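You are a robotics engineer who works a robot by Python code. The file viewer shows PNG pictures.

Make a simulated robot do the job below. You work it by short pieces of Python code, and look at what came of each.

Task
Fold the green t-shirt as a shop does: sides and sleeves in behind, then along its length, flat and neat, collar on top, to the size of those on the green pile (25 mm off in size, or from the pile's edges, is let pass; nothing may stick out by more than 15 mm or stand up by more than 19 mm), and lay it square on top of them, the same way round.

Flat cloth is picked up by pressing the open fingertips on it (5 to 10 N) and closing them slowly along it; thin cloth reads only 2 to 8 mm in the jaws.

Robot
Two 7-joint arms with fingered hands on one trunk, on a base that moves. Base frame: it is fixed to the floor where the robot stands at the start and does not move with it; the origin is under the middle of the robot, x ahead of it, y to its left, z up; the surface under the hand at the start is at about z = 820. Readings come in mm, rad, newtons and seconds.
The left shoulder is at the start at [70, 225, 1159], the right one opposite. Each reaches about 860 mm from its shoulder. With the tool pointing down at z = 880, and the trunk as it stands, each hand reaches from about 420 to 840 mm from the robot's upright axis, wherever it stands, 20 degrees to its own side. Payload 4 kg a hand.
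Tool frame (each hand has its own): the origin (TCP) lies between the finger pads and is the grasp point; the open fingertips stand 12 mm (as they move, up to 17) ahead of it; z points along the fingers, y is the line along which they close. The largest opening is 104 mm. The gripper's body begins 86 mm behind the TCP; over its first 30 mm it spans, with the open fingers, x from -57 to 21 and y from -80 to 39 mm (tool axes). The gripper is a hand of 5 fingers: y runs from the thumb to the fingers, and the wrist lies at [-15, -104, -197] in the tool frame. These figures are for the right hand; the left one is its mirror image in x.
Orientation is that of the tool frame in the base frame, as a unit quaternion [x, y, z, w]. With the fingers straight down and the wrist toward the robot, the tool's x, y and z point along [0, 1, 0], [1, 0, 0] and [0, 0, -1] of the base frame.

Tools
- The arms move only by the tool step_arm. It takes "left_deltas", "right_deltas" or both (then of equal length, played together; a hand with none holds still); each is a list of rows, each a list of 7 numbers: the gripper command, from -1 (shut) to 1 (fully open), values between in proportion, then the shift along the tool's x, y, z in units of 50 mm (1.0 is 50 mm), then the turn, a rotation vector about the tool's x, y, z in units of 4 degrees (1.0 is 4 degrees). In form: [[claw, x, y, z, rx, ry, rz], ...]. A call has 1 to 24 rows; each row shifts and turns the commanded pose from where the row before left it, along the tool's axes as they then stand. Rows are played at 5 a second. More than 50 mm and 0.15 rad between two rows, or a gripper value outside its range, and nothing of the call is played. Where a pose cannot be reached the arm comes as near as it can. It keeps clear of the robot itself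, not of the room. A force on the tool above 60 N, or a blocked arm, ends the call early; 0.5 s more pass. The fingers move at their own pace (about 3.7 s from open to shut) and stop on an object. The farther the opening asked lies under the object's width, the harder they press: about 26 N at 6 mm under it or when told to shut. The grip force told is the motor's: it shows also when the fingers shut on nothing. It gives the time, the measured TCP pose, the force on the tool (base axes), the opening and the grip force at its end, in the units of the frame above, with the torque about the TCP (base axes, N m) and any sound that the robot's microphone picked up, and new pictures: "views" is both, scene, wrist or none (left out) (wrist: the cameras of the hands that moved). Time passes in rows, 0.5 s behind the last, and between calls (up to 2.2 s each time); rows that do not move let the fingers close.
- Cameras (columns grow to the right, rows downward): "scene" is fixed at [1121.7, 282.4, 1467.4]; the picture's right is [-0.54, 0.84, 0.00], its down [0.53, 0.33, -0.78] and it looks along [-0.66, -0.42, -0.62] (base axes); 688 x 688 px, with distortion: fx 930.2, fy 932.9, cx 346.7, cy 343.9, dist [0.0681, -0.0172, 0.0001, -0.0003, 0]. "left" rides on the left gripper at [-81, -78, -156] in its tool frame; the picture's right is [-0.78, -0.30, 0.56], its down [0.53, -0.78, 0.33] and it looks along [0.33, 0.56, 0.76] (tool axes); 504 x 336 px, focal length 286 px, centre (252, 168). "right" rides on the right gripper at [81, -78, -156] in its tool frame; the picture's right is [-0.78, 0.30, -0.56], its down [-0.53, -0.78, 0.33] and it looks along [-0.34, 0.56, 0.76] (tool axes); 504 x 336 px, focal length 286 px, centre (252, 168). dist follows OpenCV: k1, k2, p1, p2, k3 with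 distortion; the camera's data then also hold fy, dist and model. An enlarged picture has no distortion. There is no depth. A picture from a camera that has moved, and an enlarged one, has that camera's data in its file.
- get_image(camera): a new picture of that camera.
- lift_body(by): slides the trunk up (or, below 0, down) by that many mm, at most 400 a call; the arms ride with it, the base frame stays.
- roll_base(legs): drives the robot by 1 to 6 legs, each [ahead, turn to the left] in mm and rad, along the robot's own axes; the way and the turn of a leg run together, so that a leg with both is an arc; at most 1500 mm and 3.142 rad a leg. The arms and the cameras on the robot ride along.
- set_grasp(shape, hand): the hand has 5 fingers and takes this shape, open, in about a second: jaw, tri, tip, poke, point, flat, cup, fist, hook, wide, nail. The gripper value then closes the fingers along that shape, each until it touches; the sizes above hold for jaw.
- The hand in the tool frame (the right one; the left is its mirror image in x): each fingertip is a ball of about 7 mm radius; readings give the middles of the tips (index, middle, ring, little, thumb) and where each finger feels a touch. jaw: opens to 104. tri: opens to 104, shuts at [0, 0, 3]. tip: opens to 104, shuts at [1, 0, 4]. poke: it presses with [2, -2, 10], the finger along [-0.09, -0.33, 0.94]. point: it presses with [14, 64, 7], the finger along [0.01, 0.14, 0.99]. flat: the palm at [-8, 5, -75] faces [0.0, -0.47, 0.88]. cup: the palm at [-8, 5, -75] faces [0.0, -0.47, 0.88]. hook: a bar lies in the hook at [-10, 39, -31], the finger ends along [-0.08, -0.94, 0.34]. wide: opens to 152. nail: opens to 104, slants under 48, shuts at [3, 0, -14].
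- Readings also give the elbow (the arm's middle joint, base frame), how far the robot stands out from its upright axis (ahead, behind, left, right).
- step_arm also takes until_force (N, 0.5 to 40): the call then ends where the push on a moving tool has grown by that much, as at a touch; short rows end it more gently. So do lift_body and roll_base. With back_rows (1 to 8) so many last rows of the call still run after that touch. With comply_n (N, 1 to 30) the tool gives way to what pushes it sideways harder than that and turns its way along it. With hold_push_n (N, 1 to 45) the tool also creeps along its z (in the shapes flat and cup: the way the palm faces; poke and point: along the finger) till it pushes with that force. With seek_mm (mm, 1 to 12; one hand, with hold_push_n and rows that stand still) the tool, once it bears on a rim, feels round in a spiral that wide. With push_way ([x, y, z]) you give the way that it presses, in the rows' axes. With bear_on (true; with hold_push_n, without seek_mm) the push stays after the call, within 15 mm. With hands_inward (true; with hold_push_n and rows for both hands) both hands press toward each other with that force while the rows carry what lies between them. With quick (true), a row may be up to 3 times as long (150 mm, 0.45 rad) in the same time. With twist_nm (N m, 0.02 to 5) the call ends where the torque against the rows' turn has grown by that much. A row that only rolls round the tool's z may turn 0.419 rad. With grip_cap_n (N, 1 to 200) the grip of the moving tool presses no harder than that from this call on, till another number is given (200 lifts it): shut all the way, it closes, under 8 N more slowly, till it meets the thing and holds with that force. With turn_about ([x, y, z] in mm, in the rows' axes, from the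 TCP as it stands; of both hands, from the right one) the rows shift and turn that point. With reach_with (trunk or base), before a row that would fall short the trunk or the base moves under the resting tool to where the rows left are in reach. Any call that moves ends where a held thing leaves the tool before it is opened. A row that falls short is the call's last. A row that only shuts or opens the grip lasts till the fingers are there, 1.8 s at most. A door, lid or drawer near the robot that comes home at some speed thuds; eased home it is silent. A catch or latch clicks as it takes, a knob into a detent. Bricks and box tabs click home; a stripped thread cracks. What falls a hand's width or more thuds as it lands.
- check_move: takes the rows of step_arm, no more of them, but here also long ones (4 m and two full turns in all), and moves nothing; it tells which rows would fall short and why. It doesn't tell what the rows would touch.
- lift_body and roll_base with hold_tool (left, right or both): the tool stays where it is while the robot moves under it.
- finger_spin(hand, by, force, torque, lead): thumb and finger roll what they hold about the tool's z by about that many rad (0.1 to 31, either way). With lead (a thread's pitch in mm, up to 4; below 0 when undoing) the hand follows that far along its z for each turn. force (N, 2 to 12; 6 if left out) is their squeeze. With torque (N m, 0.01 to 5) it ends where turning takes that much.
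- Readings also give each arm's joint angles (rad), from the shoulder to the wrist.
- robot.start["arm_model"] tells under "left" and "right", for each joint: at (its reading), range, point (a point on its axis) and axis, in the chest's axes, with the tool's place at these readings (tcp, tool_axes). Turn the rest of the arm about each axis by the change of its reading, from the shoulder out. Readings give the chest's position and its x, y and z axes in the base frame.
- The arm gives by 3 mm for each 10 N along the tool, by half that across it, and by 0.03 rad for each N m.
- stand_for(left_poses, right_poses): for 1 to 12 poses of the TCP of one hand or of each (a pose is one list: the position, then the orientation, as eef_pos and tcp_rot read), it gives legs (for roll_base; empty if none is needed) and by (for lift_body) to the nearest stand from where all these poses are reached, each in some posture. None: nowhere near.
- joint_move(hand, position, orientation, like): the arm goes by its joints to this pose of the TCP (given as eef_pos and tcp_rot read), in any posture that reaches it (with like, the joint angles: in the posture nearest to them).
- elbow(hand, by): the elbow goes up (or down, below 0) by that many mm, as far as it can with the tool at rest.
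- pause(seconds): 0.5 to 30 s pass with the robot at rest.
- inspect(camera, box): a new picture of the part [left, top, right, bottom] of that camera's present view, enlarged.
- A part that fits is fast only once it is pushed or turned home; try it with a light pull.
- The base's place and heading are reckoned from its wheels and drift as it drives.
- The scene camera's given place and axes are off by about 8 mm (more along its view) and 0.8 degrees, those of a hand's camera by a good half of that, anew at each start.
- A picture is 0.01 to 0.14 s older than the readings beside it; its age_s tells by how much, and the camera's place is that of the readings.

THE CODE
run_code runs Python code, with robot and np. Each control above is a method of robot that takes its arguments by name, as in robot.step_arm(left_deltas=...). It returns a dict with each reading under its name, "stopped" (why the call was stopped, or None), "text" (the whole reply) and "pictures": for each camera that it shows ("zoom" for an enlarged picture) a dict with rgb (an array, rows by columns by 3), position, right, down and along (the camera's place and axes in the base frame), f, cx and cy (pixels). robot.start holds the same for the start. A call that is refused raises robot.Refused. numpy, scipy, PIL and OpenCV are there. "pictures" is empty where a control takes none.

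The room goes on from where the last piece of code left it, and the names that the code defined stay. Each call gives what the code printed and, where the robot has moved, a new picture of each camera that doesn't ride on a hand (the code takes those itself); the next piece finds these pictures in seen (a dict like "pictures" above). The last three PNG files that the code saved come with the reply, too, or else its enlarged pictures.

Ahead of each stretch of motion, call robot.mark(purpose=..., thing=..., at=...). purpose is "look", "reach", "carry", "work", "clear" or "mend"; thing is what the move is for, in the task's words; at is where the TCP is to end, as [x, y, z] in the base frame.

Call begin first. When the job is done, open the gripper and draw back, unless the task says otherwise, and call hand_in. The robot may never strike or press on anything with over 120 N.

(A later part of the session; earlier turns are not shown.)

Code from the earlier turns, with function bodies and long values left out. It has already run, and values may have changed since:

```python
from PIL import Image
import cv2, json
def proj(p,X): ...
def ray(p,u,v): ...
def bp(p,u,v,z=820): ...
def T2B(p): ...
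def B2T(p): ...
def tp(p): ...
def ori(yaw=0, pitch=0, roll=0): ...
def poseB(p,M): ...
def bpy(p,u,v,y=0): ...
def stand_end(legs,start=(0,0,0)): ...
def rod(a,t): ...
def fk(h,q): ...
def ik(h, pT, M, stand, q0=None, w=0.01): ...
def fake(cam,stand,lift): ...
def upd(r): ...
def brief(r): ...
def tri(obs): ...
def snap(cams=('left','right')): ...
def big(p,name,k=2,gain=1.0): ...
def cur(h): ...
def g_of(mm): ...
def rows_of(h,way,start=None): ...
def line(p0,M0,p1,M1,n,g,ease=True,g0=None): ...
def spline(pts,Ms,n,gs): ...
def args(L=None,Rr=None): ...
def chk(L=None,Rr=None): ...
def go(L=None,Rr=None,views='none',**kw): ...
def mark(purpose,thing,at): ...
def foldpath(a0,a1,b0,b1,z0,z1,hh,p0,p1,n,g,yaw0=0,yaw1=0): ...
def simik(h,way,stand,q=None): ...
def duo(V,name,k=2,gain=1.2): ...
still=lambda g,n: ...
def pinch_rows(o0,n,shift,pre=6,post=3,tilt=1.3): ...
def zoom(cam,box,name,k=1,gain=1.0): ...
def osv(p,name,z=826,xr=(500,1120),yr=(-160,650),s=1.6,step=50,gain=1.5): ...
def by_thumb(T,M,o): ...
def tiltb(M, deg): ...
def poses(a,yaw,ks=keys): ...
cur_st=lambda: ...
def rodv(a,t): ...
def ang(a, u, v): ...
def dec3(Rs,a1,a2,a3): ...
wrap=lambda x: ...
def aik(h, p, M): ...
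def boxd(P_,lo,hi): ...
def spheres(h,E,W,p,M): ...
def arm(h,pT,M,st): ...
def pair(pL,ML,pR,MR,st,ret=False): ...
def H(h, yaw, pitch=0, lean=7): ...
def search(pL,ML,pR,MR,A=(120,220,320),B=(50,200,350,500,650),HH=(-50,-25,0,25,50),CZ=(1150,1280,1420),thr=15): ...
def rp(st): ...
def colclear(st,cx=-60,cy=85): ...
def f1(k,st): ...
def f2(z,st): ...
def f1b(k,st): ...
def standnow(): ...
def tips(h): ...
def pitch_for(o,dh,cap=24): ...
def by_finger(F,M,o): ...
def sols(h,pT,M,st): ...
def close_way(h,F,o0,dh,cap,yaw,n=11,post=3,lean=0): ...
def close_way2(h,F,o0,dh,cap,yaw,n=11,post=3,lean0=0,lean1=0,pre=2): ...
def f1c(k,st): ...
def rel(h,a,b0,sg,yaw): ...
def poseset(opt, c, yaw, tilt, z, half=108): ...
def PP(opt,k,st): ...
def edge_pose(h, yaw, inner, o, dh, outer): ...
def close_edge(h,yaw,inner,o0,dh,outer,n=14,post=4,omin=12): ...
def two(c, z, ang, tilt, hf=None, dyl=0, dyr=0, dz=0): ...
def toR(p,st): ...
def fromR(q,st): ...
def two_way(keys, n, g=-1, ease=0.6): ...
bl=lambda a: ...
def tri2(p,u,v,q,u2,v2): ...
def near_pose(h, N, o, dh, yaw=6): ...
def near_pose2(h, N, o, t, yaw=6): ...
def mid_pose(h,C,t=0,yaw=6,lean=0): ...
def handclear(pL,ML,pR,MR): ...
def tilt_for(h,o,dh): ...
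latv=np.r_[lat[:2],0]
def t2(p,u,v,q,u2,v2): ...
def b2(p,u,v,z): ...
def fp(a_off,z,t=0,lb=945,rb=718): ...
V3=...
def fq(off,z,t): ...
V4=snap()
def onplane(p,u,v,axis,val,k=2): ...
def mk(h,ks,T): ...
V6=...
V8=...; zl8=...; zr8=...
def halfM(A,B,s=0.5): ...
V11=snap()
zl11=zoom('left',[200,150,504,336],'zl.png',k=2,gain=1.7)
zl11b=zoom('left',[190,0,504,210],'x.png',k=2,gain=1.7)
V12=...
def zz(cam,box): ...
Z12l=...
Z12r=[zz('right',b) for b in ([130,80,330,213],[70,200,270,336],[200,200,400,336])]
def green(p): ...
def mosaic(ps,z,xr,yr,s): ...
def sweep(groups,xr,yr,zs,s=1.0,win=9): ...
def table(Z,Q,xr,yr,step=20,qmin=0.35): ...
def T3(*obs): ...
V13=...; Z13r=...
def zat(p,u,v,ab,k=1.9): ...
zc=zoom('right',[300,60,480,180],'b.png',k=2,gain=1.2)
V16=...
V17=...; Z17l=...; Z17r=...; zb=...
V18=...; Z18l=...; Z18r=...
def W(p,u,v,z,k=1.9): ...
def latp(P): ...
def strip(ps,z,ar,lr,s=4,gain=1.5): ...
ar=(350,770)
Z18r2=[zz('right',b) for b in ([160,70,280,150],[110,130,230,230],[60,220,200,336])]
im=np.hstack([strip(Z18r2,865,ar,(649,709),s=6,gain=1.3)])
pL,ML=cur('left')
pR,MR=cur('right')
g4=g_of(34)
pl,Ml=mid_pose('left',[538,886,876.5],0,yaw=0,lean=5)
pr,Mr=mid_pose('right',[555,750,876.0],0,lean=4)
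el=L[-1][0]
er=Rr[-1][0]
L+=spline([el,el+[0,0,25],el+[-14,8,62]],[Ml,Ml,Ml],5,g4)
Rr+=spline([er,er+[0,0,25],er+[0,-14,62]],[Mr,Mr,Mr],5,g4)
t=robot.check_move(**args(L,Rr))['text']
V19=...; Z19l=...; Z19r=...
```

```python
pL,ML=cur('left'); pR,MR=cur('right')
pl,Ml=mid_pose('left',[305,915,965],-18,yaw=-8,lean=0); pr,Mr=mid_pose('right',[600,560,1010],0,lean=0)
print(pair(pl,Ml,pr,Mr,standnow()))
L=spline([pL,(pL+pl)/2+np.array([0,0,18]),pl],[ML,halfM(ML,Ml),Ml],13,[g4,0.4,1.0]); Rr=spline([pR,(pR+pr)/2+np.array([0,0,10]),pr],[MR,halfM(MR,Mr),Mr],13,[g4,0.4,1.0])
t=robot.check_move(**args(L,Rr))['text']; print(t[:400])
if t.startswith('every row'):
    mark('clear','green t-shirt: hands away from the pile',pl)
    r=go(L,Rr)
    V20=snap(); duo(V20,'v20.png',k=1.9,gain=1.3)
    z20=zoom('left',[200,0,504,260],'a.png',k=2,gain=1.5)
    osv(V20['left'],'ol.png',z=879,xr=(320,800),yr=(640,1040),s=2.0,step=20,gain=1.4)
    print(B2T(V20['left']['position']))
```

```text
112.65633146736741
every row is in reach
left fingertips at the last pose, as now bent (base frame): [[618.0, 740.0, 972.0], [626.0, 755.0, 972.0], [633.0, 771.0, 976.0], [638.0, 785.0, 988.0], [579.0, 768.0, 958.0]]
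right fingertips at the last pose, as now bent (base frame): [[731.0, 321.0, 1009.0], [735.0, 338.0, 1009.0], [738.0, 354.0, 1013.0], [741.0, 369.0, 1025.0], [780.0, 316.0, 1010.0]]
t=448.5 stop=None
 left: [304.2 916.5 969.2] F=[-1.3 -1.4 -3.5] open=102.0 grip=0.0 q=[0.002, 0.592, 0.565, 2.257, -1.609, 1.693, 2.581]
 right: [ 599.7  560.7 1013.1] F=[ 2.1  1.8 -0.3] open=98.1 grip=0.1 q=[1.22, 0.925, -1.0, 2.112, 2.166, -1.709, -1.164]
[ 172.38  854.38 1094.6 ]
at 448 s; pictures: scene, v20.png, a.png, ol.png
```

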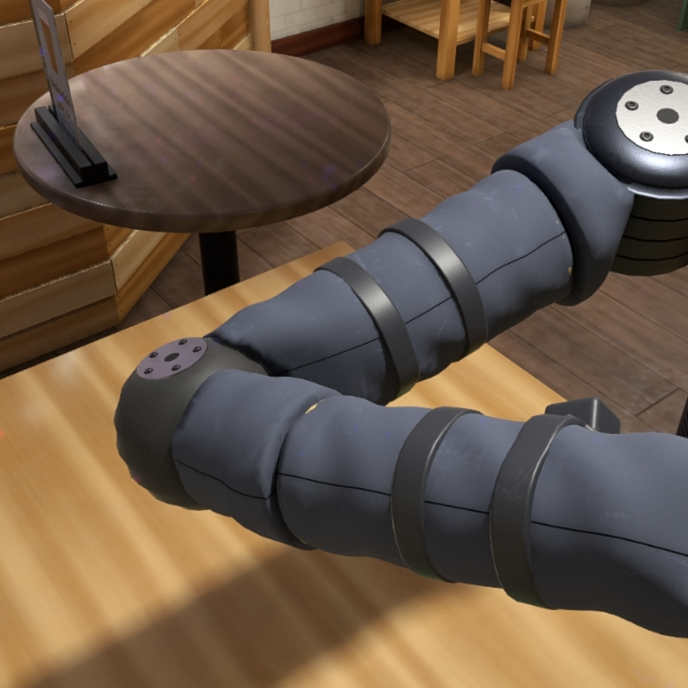

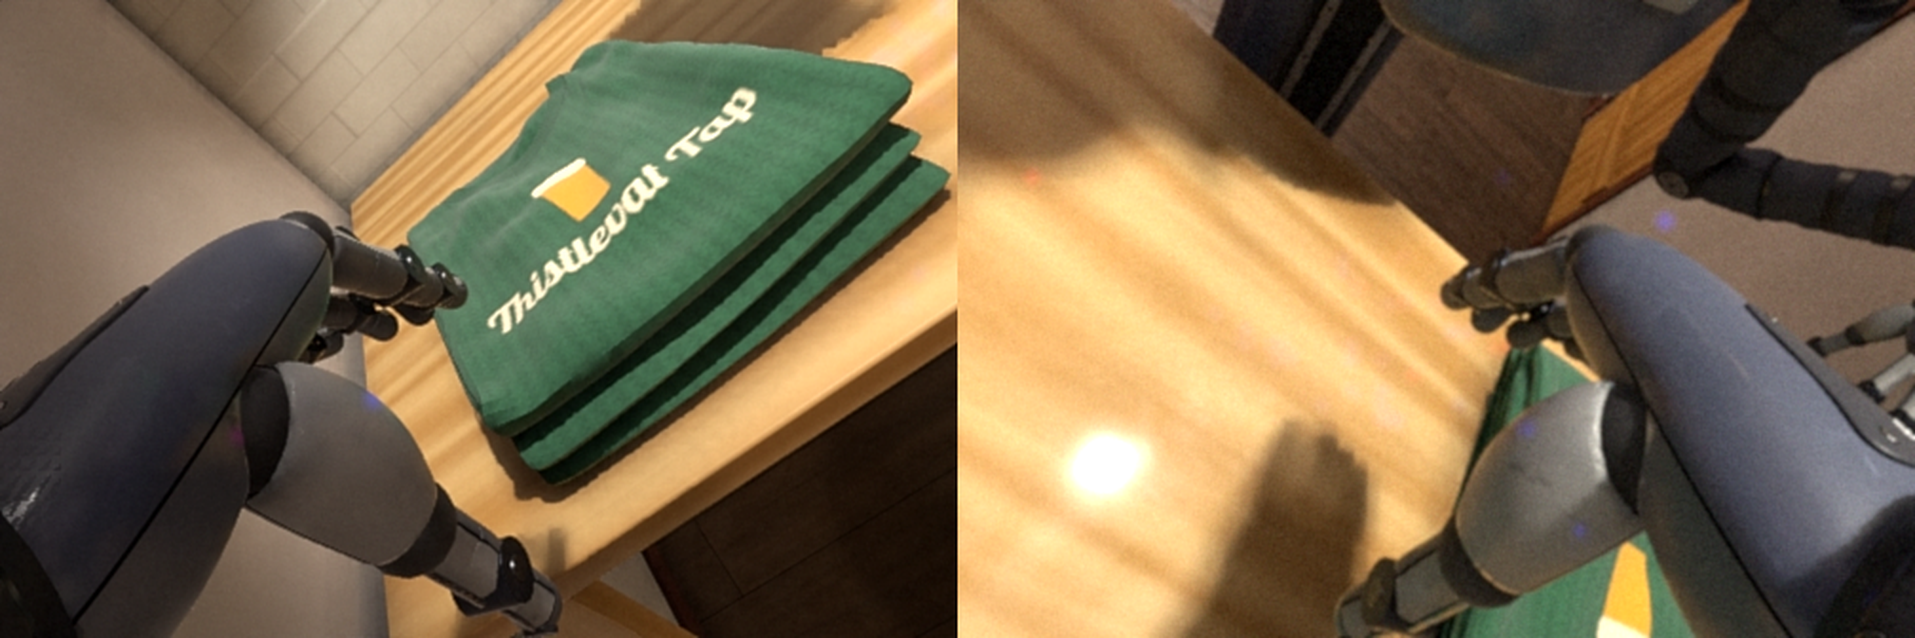

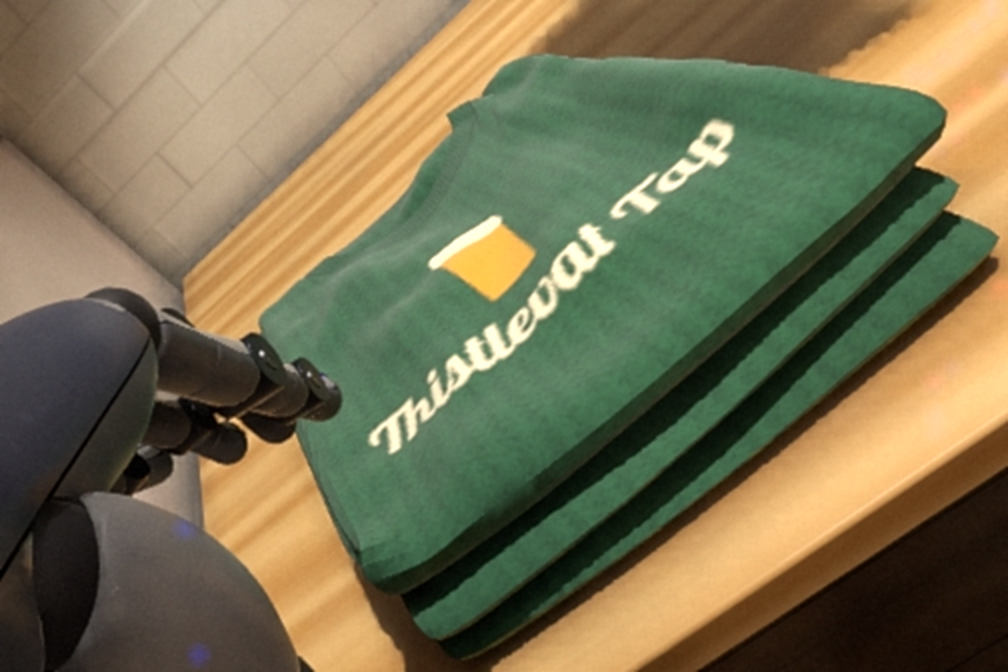

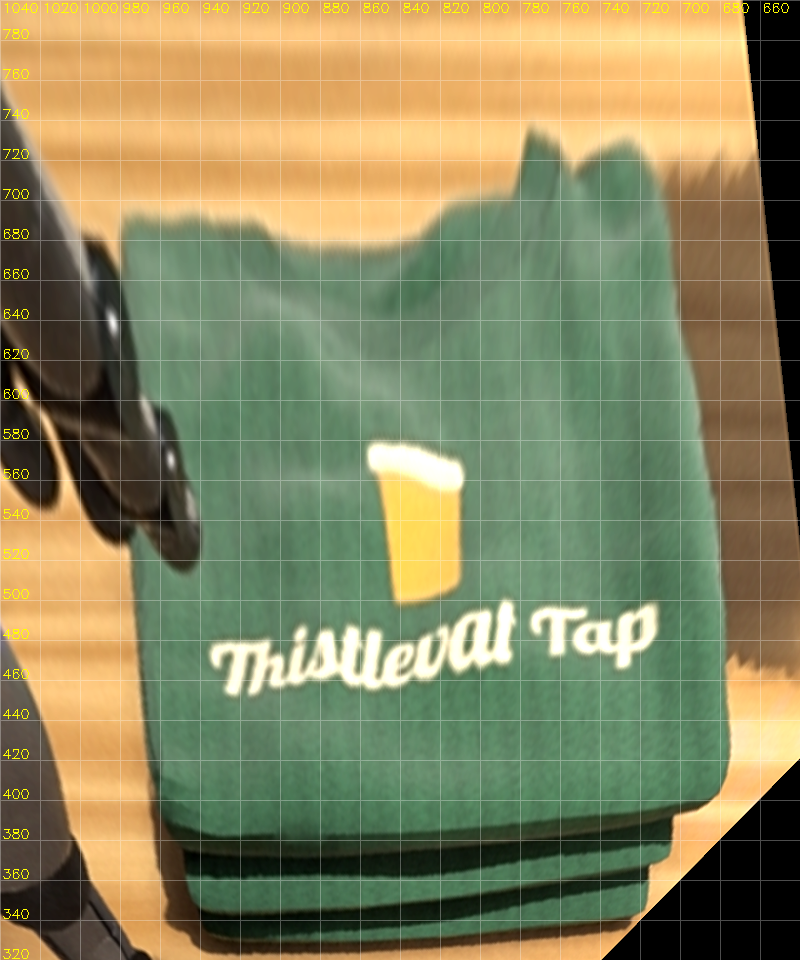

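```python
A=V19['left']
print('cup TL',T3((A,595,316,1.9),(z20,428,264,2)))
print('cup TR',T3((A,684,264,1.9),(z20,497,213,2)))
print('cup BL',T3((A,703,447,1.9),(z20,493,301,2)))
print('cup BR',T3((A,776,402,1.9),(z20,535,256,2)))
print('t top',T3((A,886,411,1.9),(z20,586,223,2)))
print('R tip',T3((A,602,40,1.9),(z20,448,115,2)))
print('R shoulder',T3((zb,272,362,2),(z20,540,54,2)))
print('R fold corner',T3((V19['right'],1403-958,187,1.9),(z20,945,112,2)))
print('L fold corner',T3((zl11,188,455,2),(z20,362,560,2)))
print('pile R corner',onplane(z20,958,185,2,851),'pile L corner',onplane(z20,432,638,2,850))
Z20l=[zz('left',b) for b in ([240,10,400,117],[330,10,490,117],[210,90,370,197],[300,70,460,177],[230,150,390,257])]
xr=(380,740); yr=(680,990)
Z,Q=sweep([[A]+Z19l,[V20['left']]+Z20l,[V19['right']]+Z19r],xr,yr,list(range(866,900,1)),win=9)
table(Z,Q,xr,yr,step=20,qmin=0.3)
im=np.hstack([strip([V19['right']]+Z19r,865,ar,(649,709),gain=1.3),strip([V18['right']]+Z18r2,865,ar,(649,709),gain=1.3),strip([A]+Z19l,868,ar,(925,985)),strip([V20['left']]+Z20l,875,ar,(925,985))])
Image.fromarray(im).save('c.png')
zr20=zoom('right',[240,165,380,260],'b.png',k=2,gain=2.0)
```

```text
cup TL (array([572.8, 856.2, 880.9]), [0.1, 0.1])
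cup TR (array([577.4, 808.7, 873.8]), [2.0, 2.0])
cup BL (array([500.3, 843. , 878.7]), [0.4, 0.4])
cup BR (array([503.3, 812.5, 881.2]), [0.1, 0.1])
t top (array([483.9, 787.3, 889.6]), [0.4, 0.4])
R tip (array([736. , 776.4, 877.6]), [0.9, 0.9])
R shoulder (array([727.4, 713.6, 871.3]), [13.1, 13.1])
R fold corner (array([408. , 678.6, 875.5]), [0.5, 0.5])
L fold corner (array([379.2, 947.7, 904.2]), [0.2, 0.2])
pile R corner [398.3 686.5 851. ] pile L corner [372.4 954.5 850. ]
a\b   980  960  940  920  900  880  860  840  820  800  780  760  740  720  700
 730    .  876  876  876  872  871  878  878  872  870  870  878  876    .    .
 710    .  872  872    .    .  896  873    .    .  870    .  877  878    .    .
 690    .    .  897  894  892  894  894  892  877  872  874  875  875  884    .
 670    .    .    .  876    .  869  869  870  871    .  874  876  878    .    .
 650    .    .    .  879  875  874  870  870  871  894  879  879  882    .    .
 630  867    .    .    .    .    .  870  870  872  874    .  888    .  870    .
 610  867    .    .    .  887  882    .    .  877  875  875  875  875    .    .
 590    .  876    .    .  886  888  881  880  874  873    .  874    .    .  872
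 570    .    .    .    .  881  892  880  879  876  876  881  884    .    .  888
 550    .    .  895    .    .  891  884  882  878  880  883    .  873    .  888
 530    .    .  876    .  892  890  886  886  888  884  883  874  873    .    .
 510  896    .    .    .  888  893  889  888  880  884  878  873    .    .  897
 490  896    .    .  878  879  883  881  879  881  888  881  880    .  882  897
 470    .    .  880  878  878  884  880  879  882  885  884    .    .  883  894
 450    .    .    .    .    .  884  881  880  882  885    .    .    .  883  874
 430    .  895    .    .    .    .    .    .  879    .    .    .  867  881  871
 410    .    .    .    .    .    .    .    .    .    .    .  870  870    .    .
 390    .    .    .    .    .    .    .    .    .    .  892  870  871  872    .
at 448 s; pictures: c.png, b.png
```

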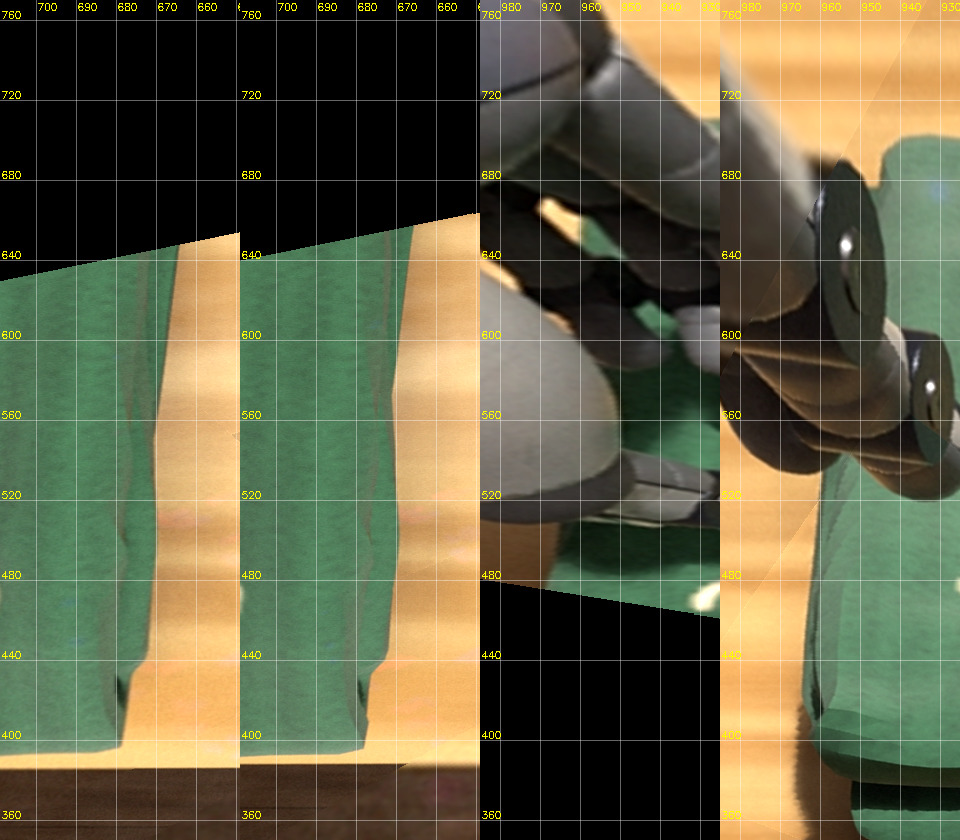

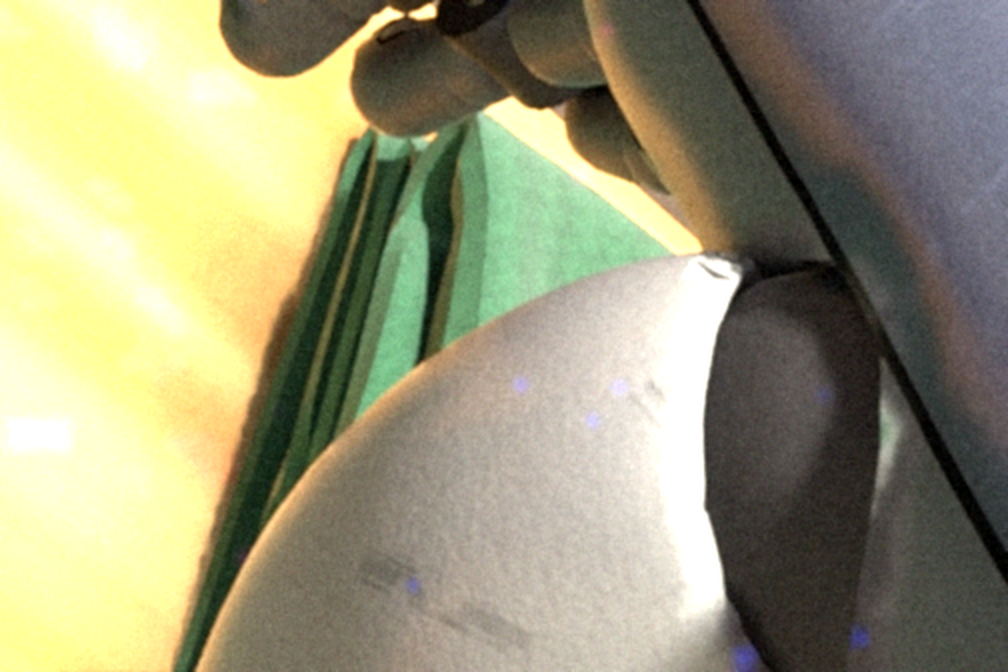

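```python
zk=zoom('left',[235,185,315,250],'a.png',k=2,gain=1.8)
for uv in [(345,535),(358,555),(366,575),(385,592)]:
    print(uv,t2(z20,*uv,zc,698,402), T3((z20,*uv,2),(V16['right'],1818-958,233,1.9)))
print('b=957 plane',[onplane(z20,*uv,1,957) for uv in [(345,535),(358,555),(366,575),(385,592)]])
zv=V17['right']; print('V17',zat(zv,1742-958,273,(385,956)),'V16',zat(V16['right'],1818-958,233,(385,956)))
```

```text
(345, 535) (array([401.3, 948.8, 895.6]), [6.9, 6.9]) (array([401.2, 948.7, 894.6]), [7.6, 7.6])
(358, 555) (array([394.2, 951.2, 890.6]), [4.2, 4.2]) (array([394.2, 951.2, 890.1]), [4.6, 4.6])
(366, 575) (array([387.5, 954.4, 886.5]), [2.6, 2.6]) (array([387.3, 954.3, 886.4]), [2.7, 2.7])
(385, 592) (array([381.2, 955.1, 881.5]), [1.4, 1.4]) (array([381. , 955. , 881.8]), [1.4, 1.4])
b=957 plane [array([409.8, 957. , 894. ]), array([401. , 957. , 887.9]), array([389.5, 957. , 886.6]), array([387. , 957. , 874.3])]
V17 [384.3 955.  881.8] V16 [383.8 954.3 883.6]
at 448 s; pictures: a.png
```

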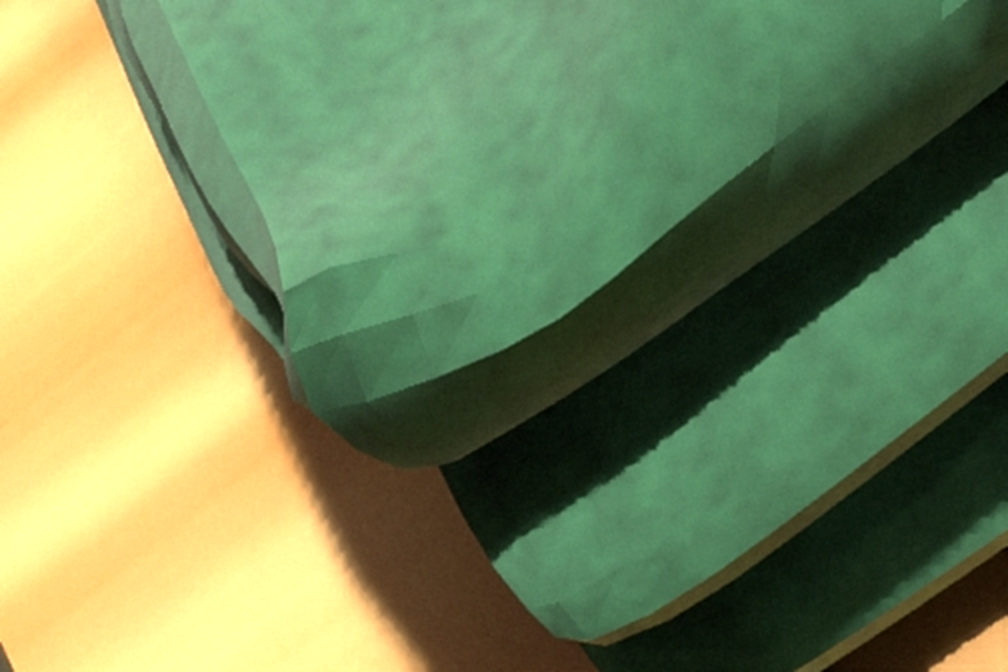

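Request:
hand_in()

```text
Handed in.
```

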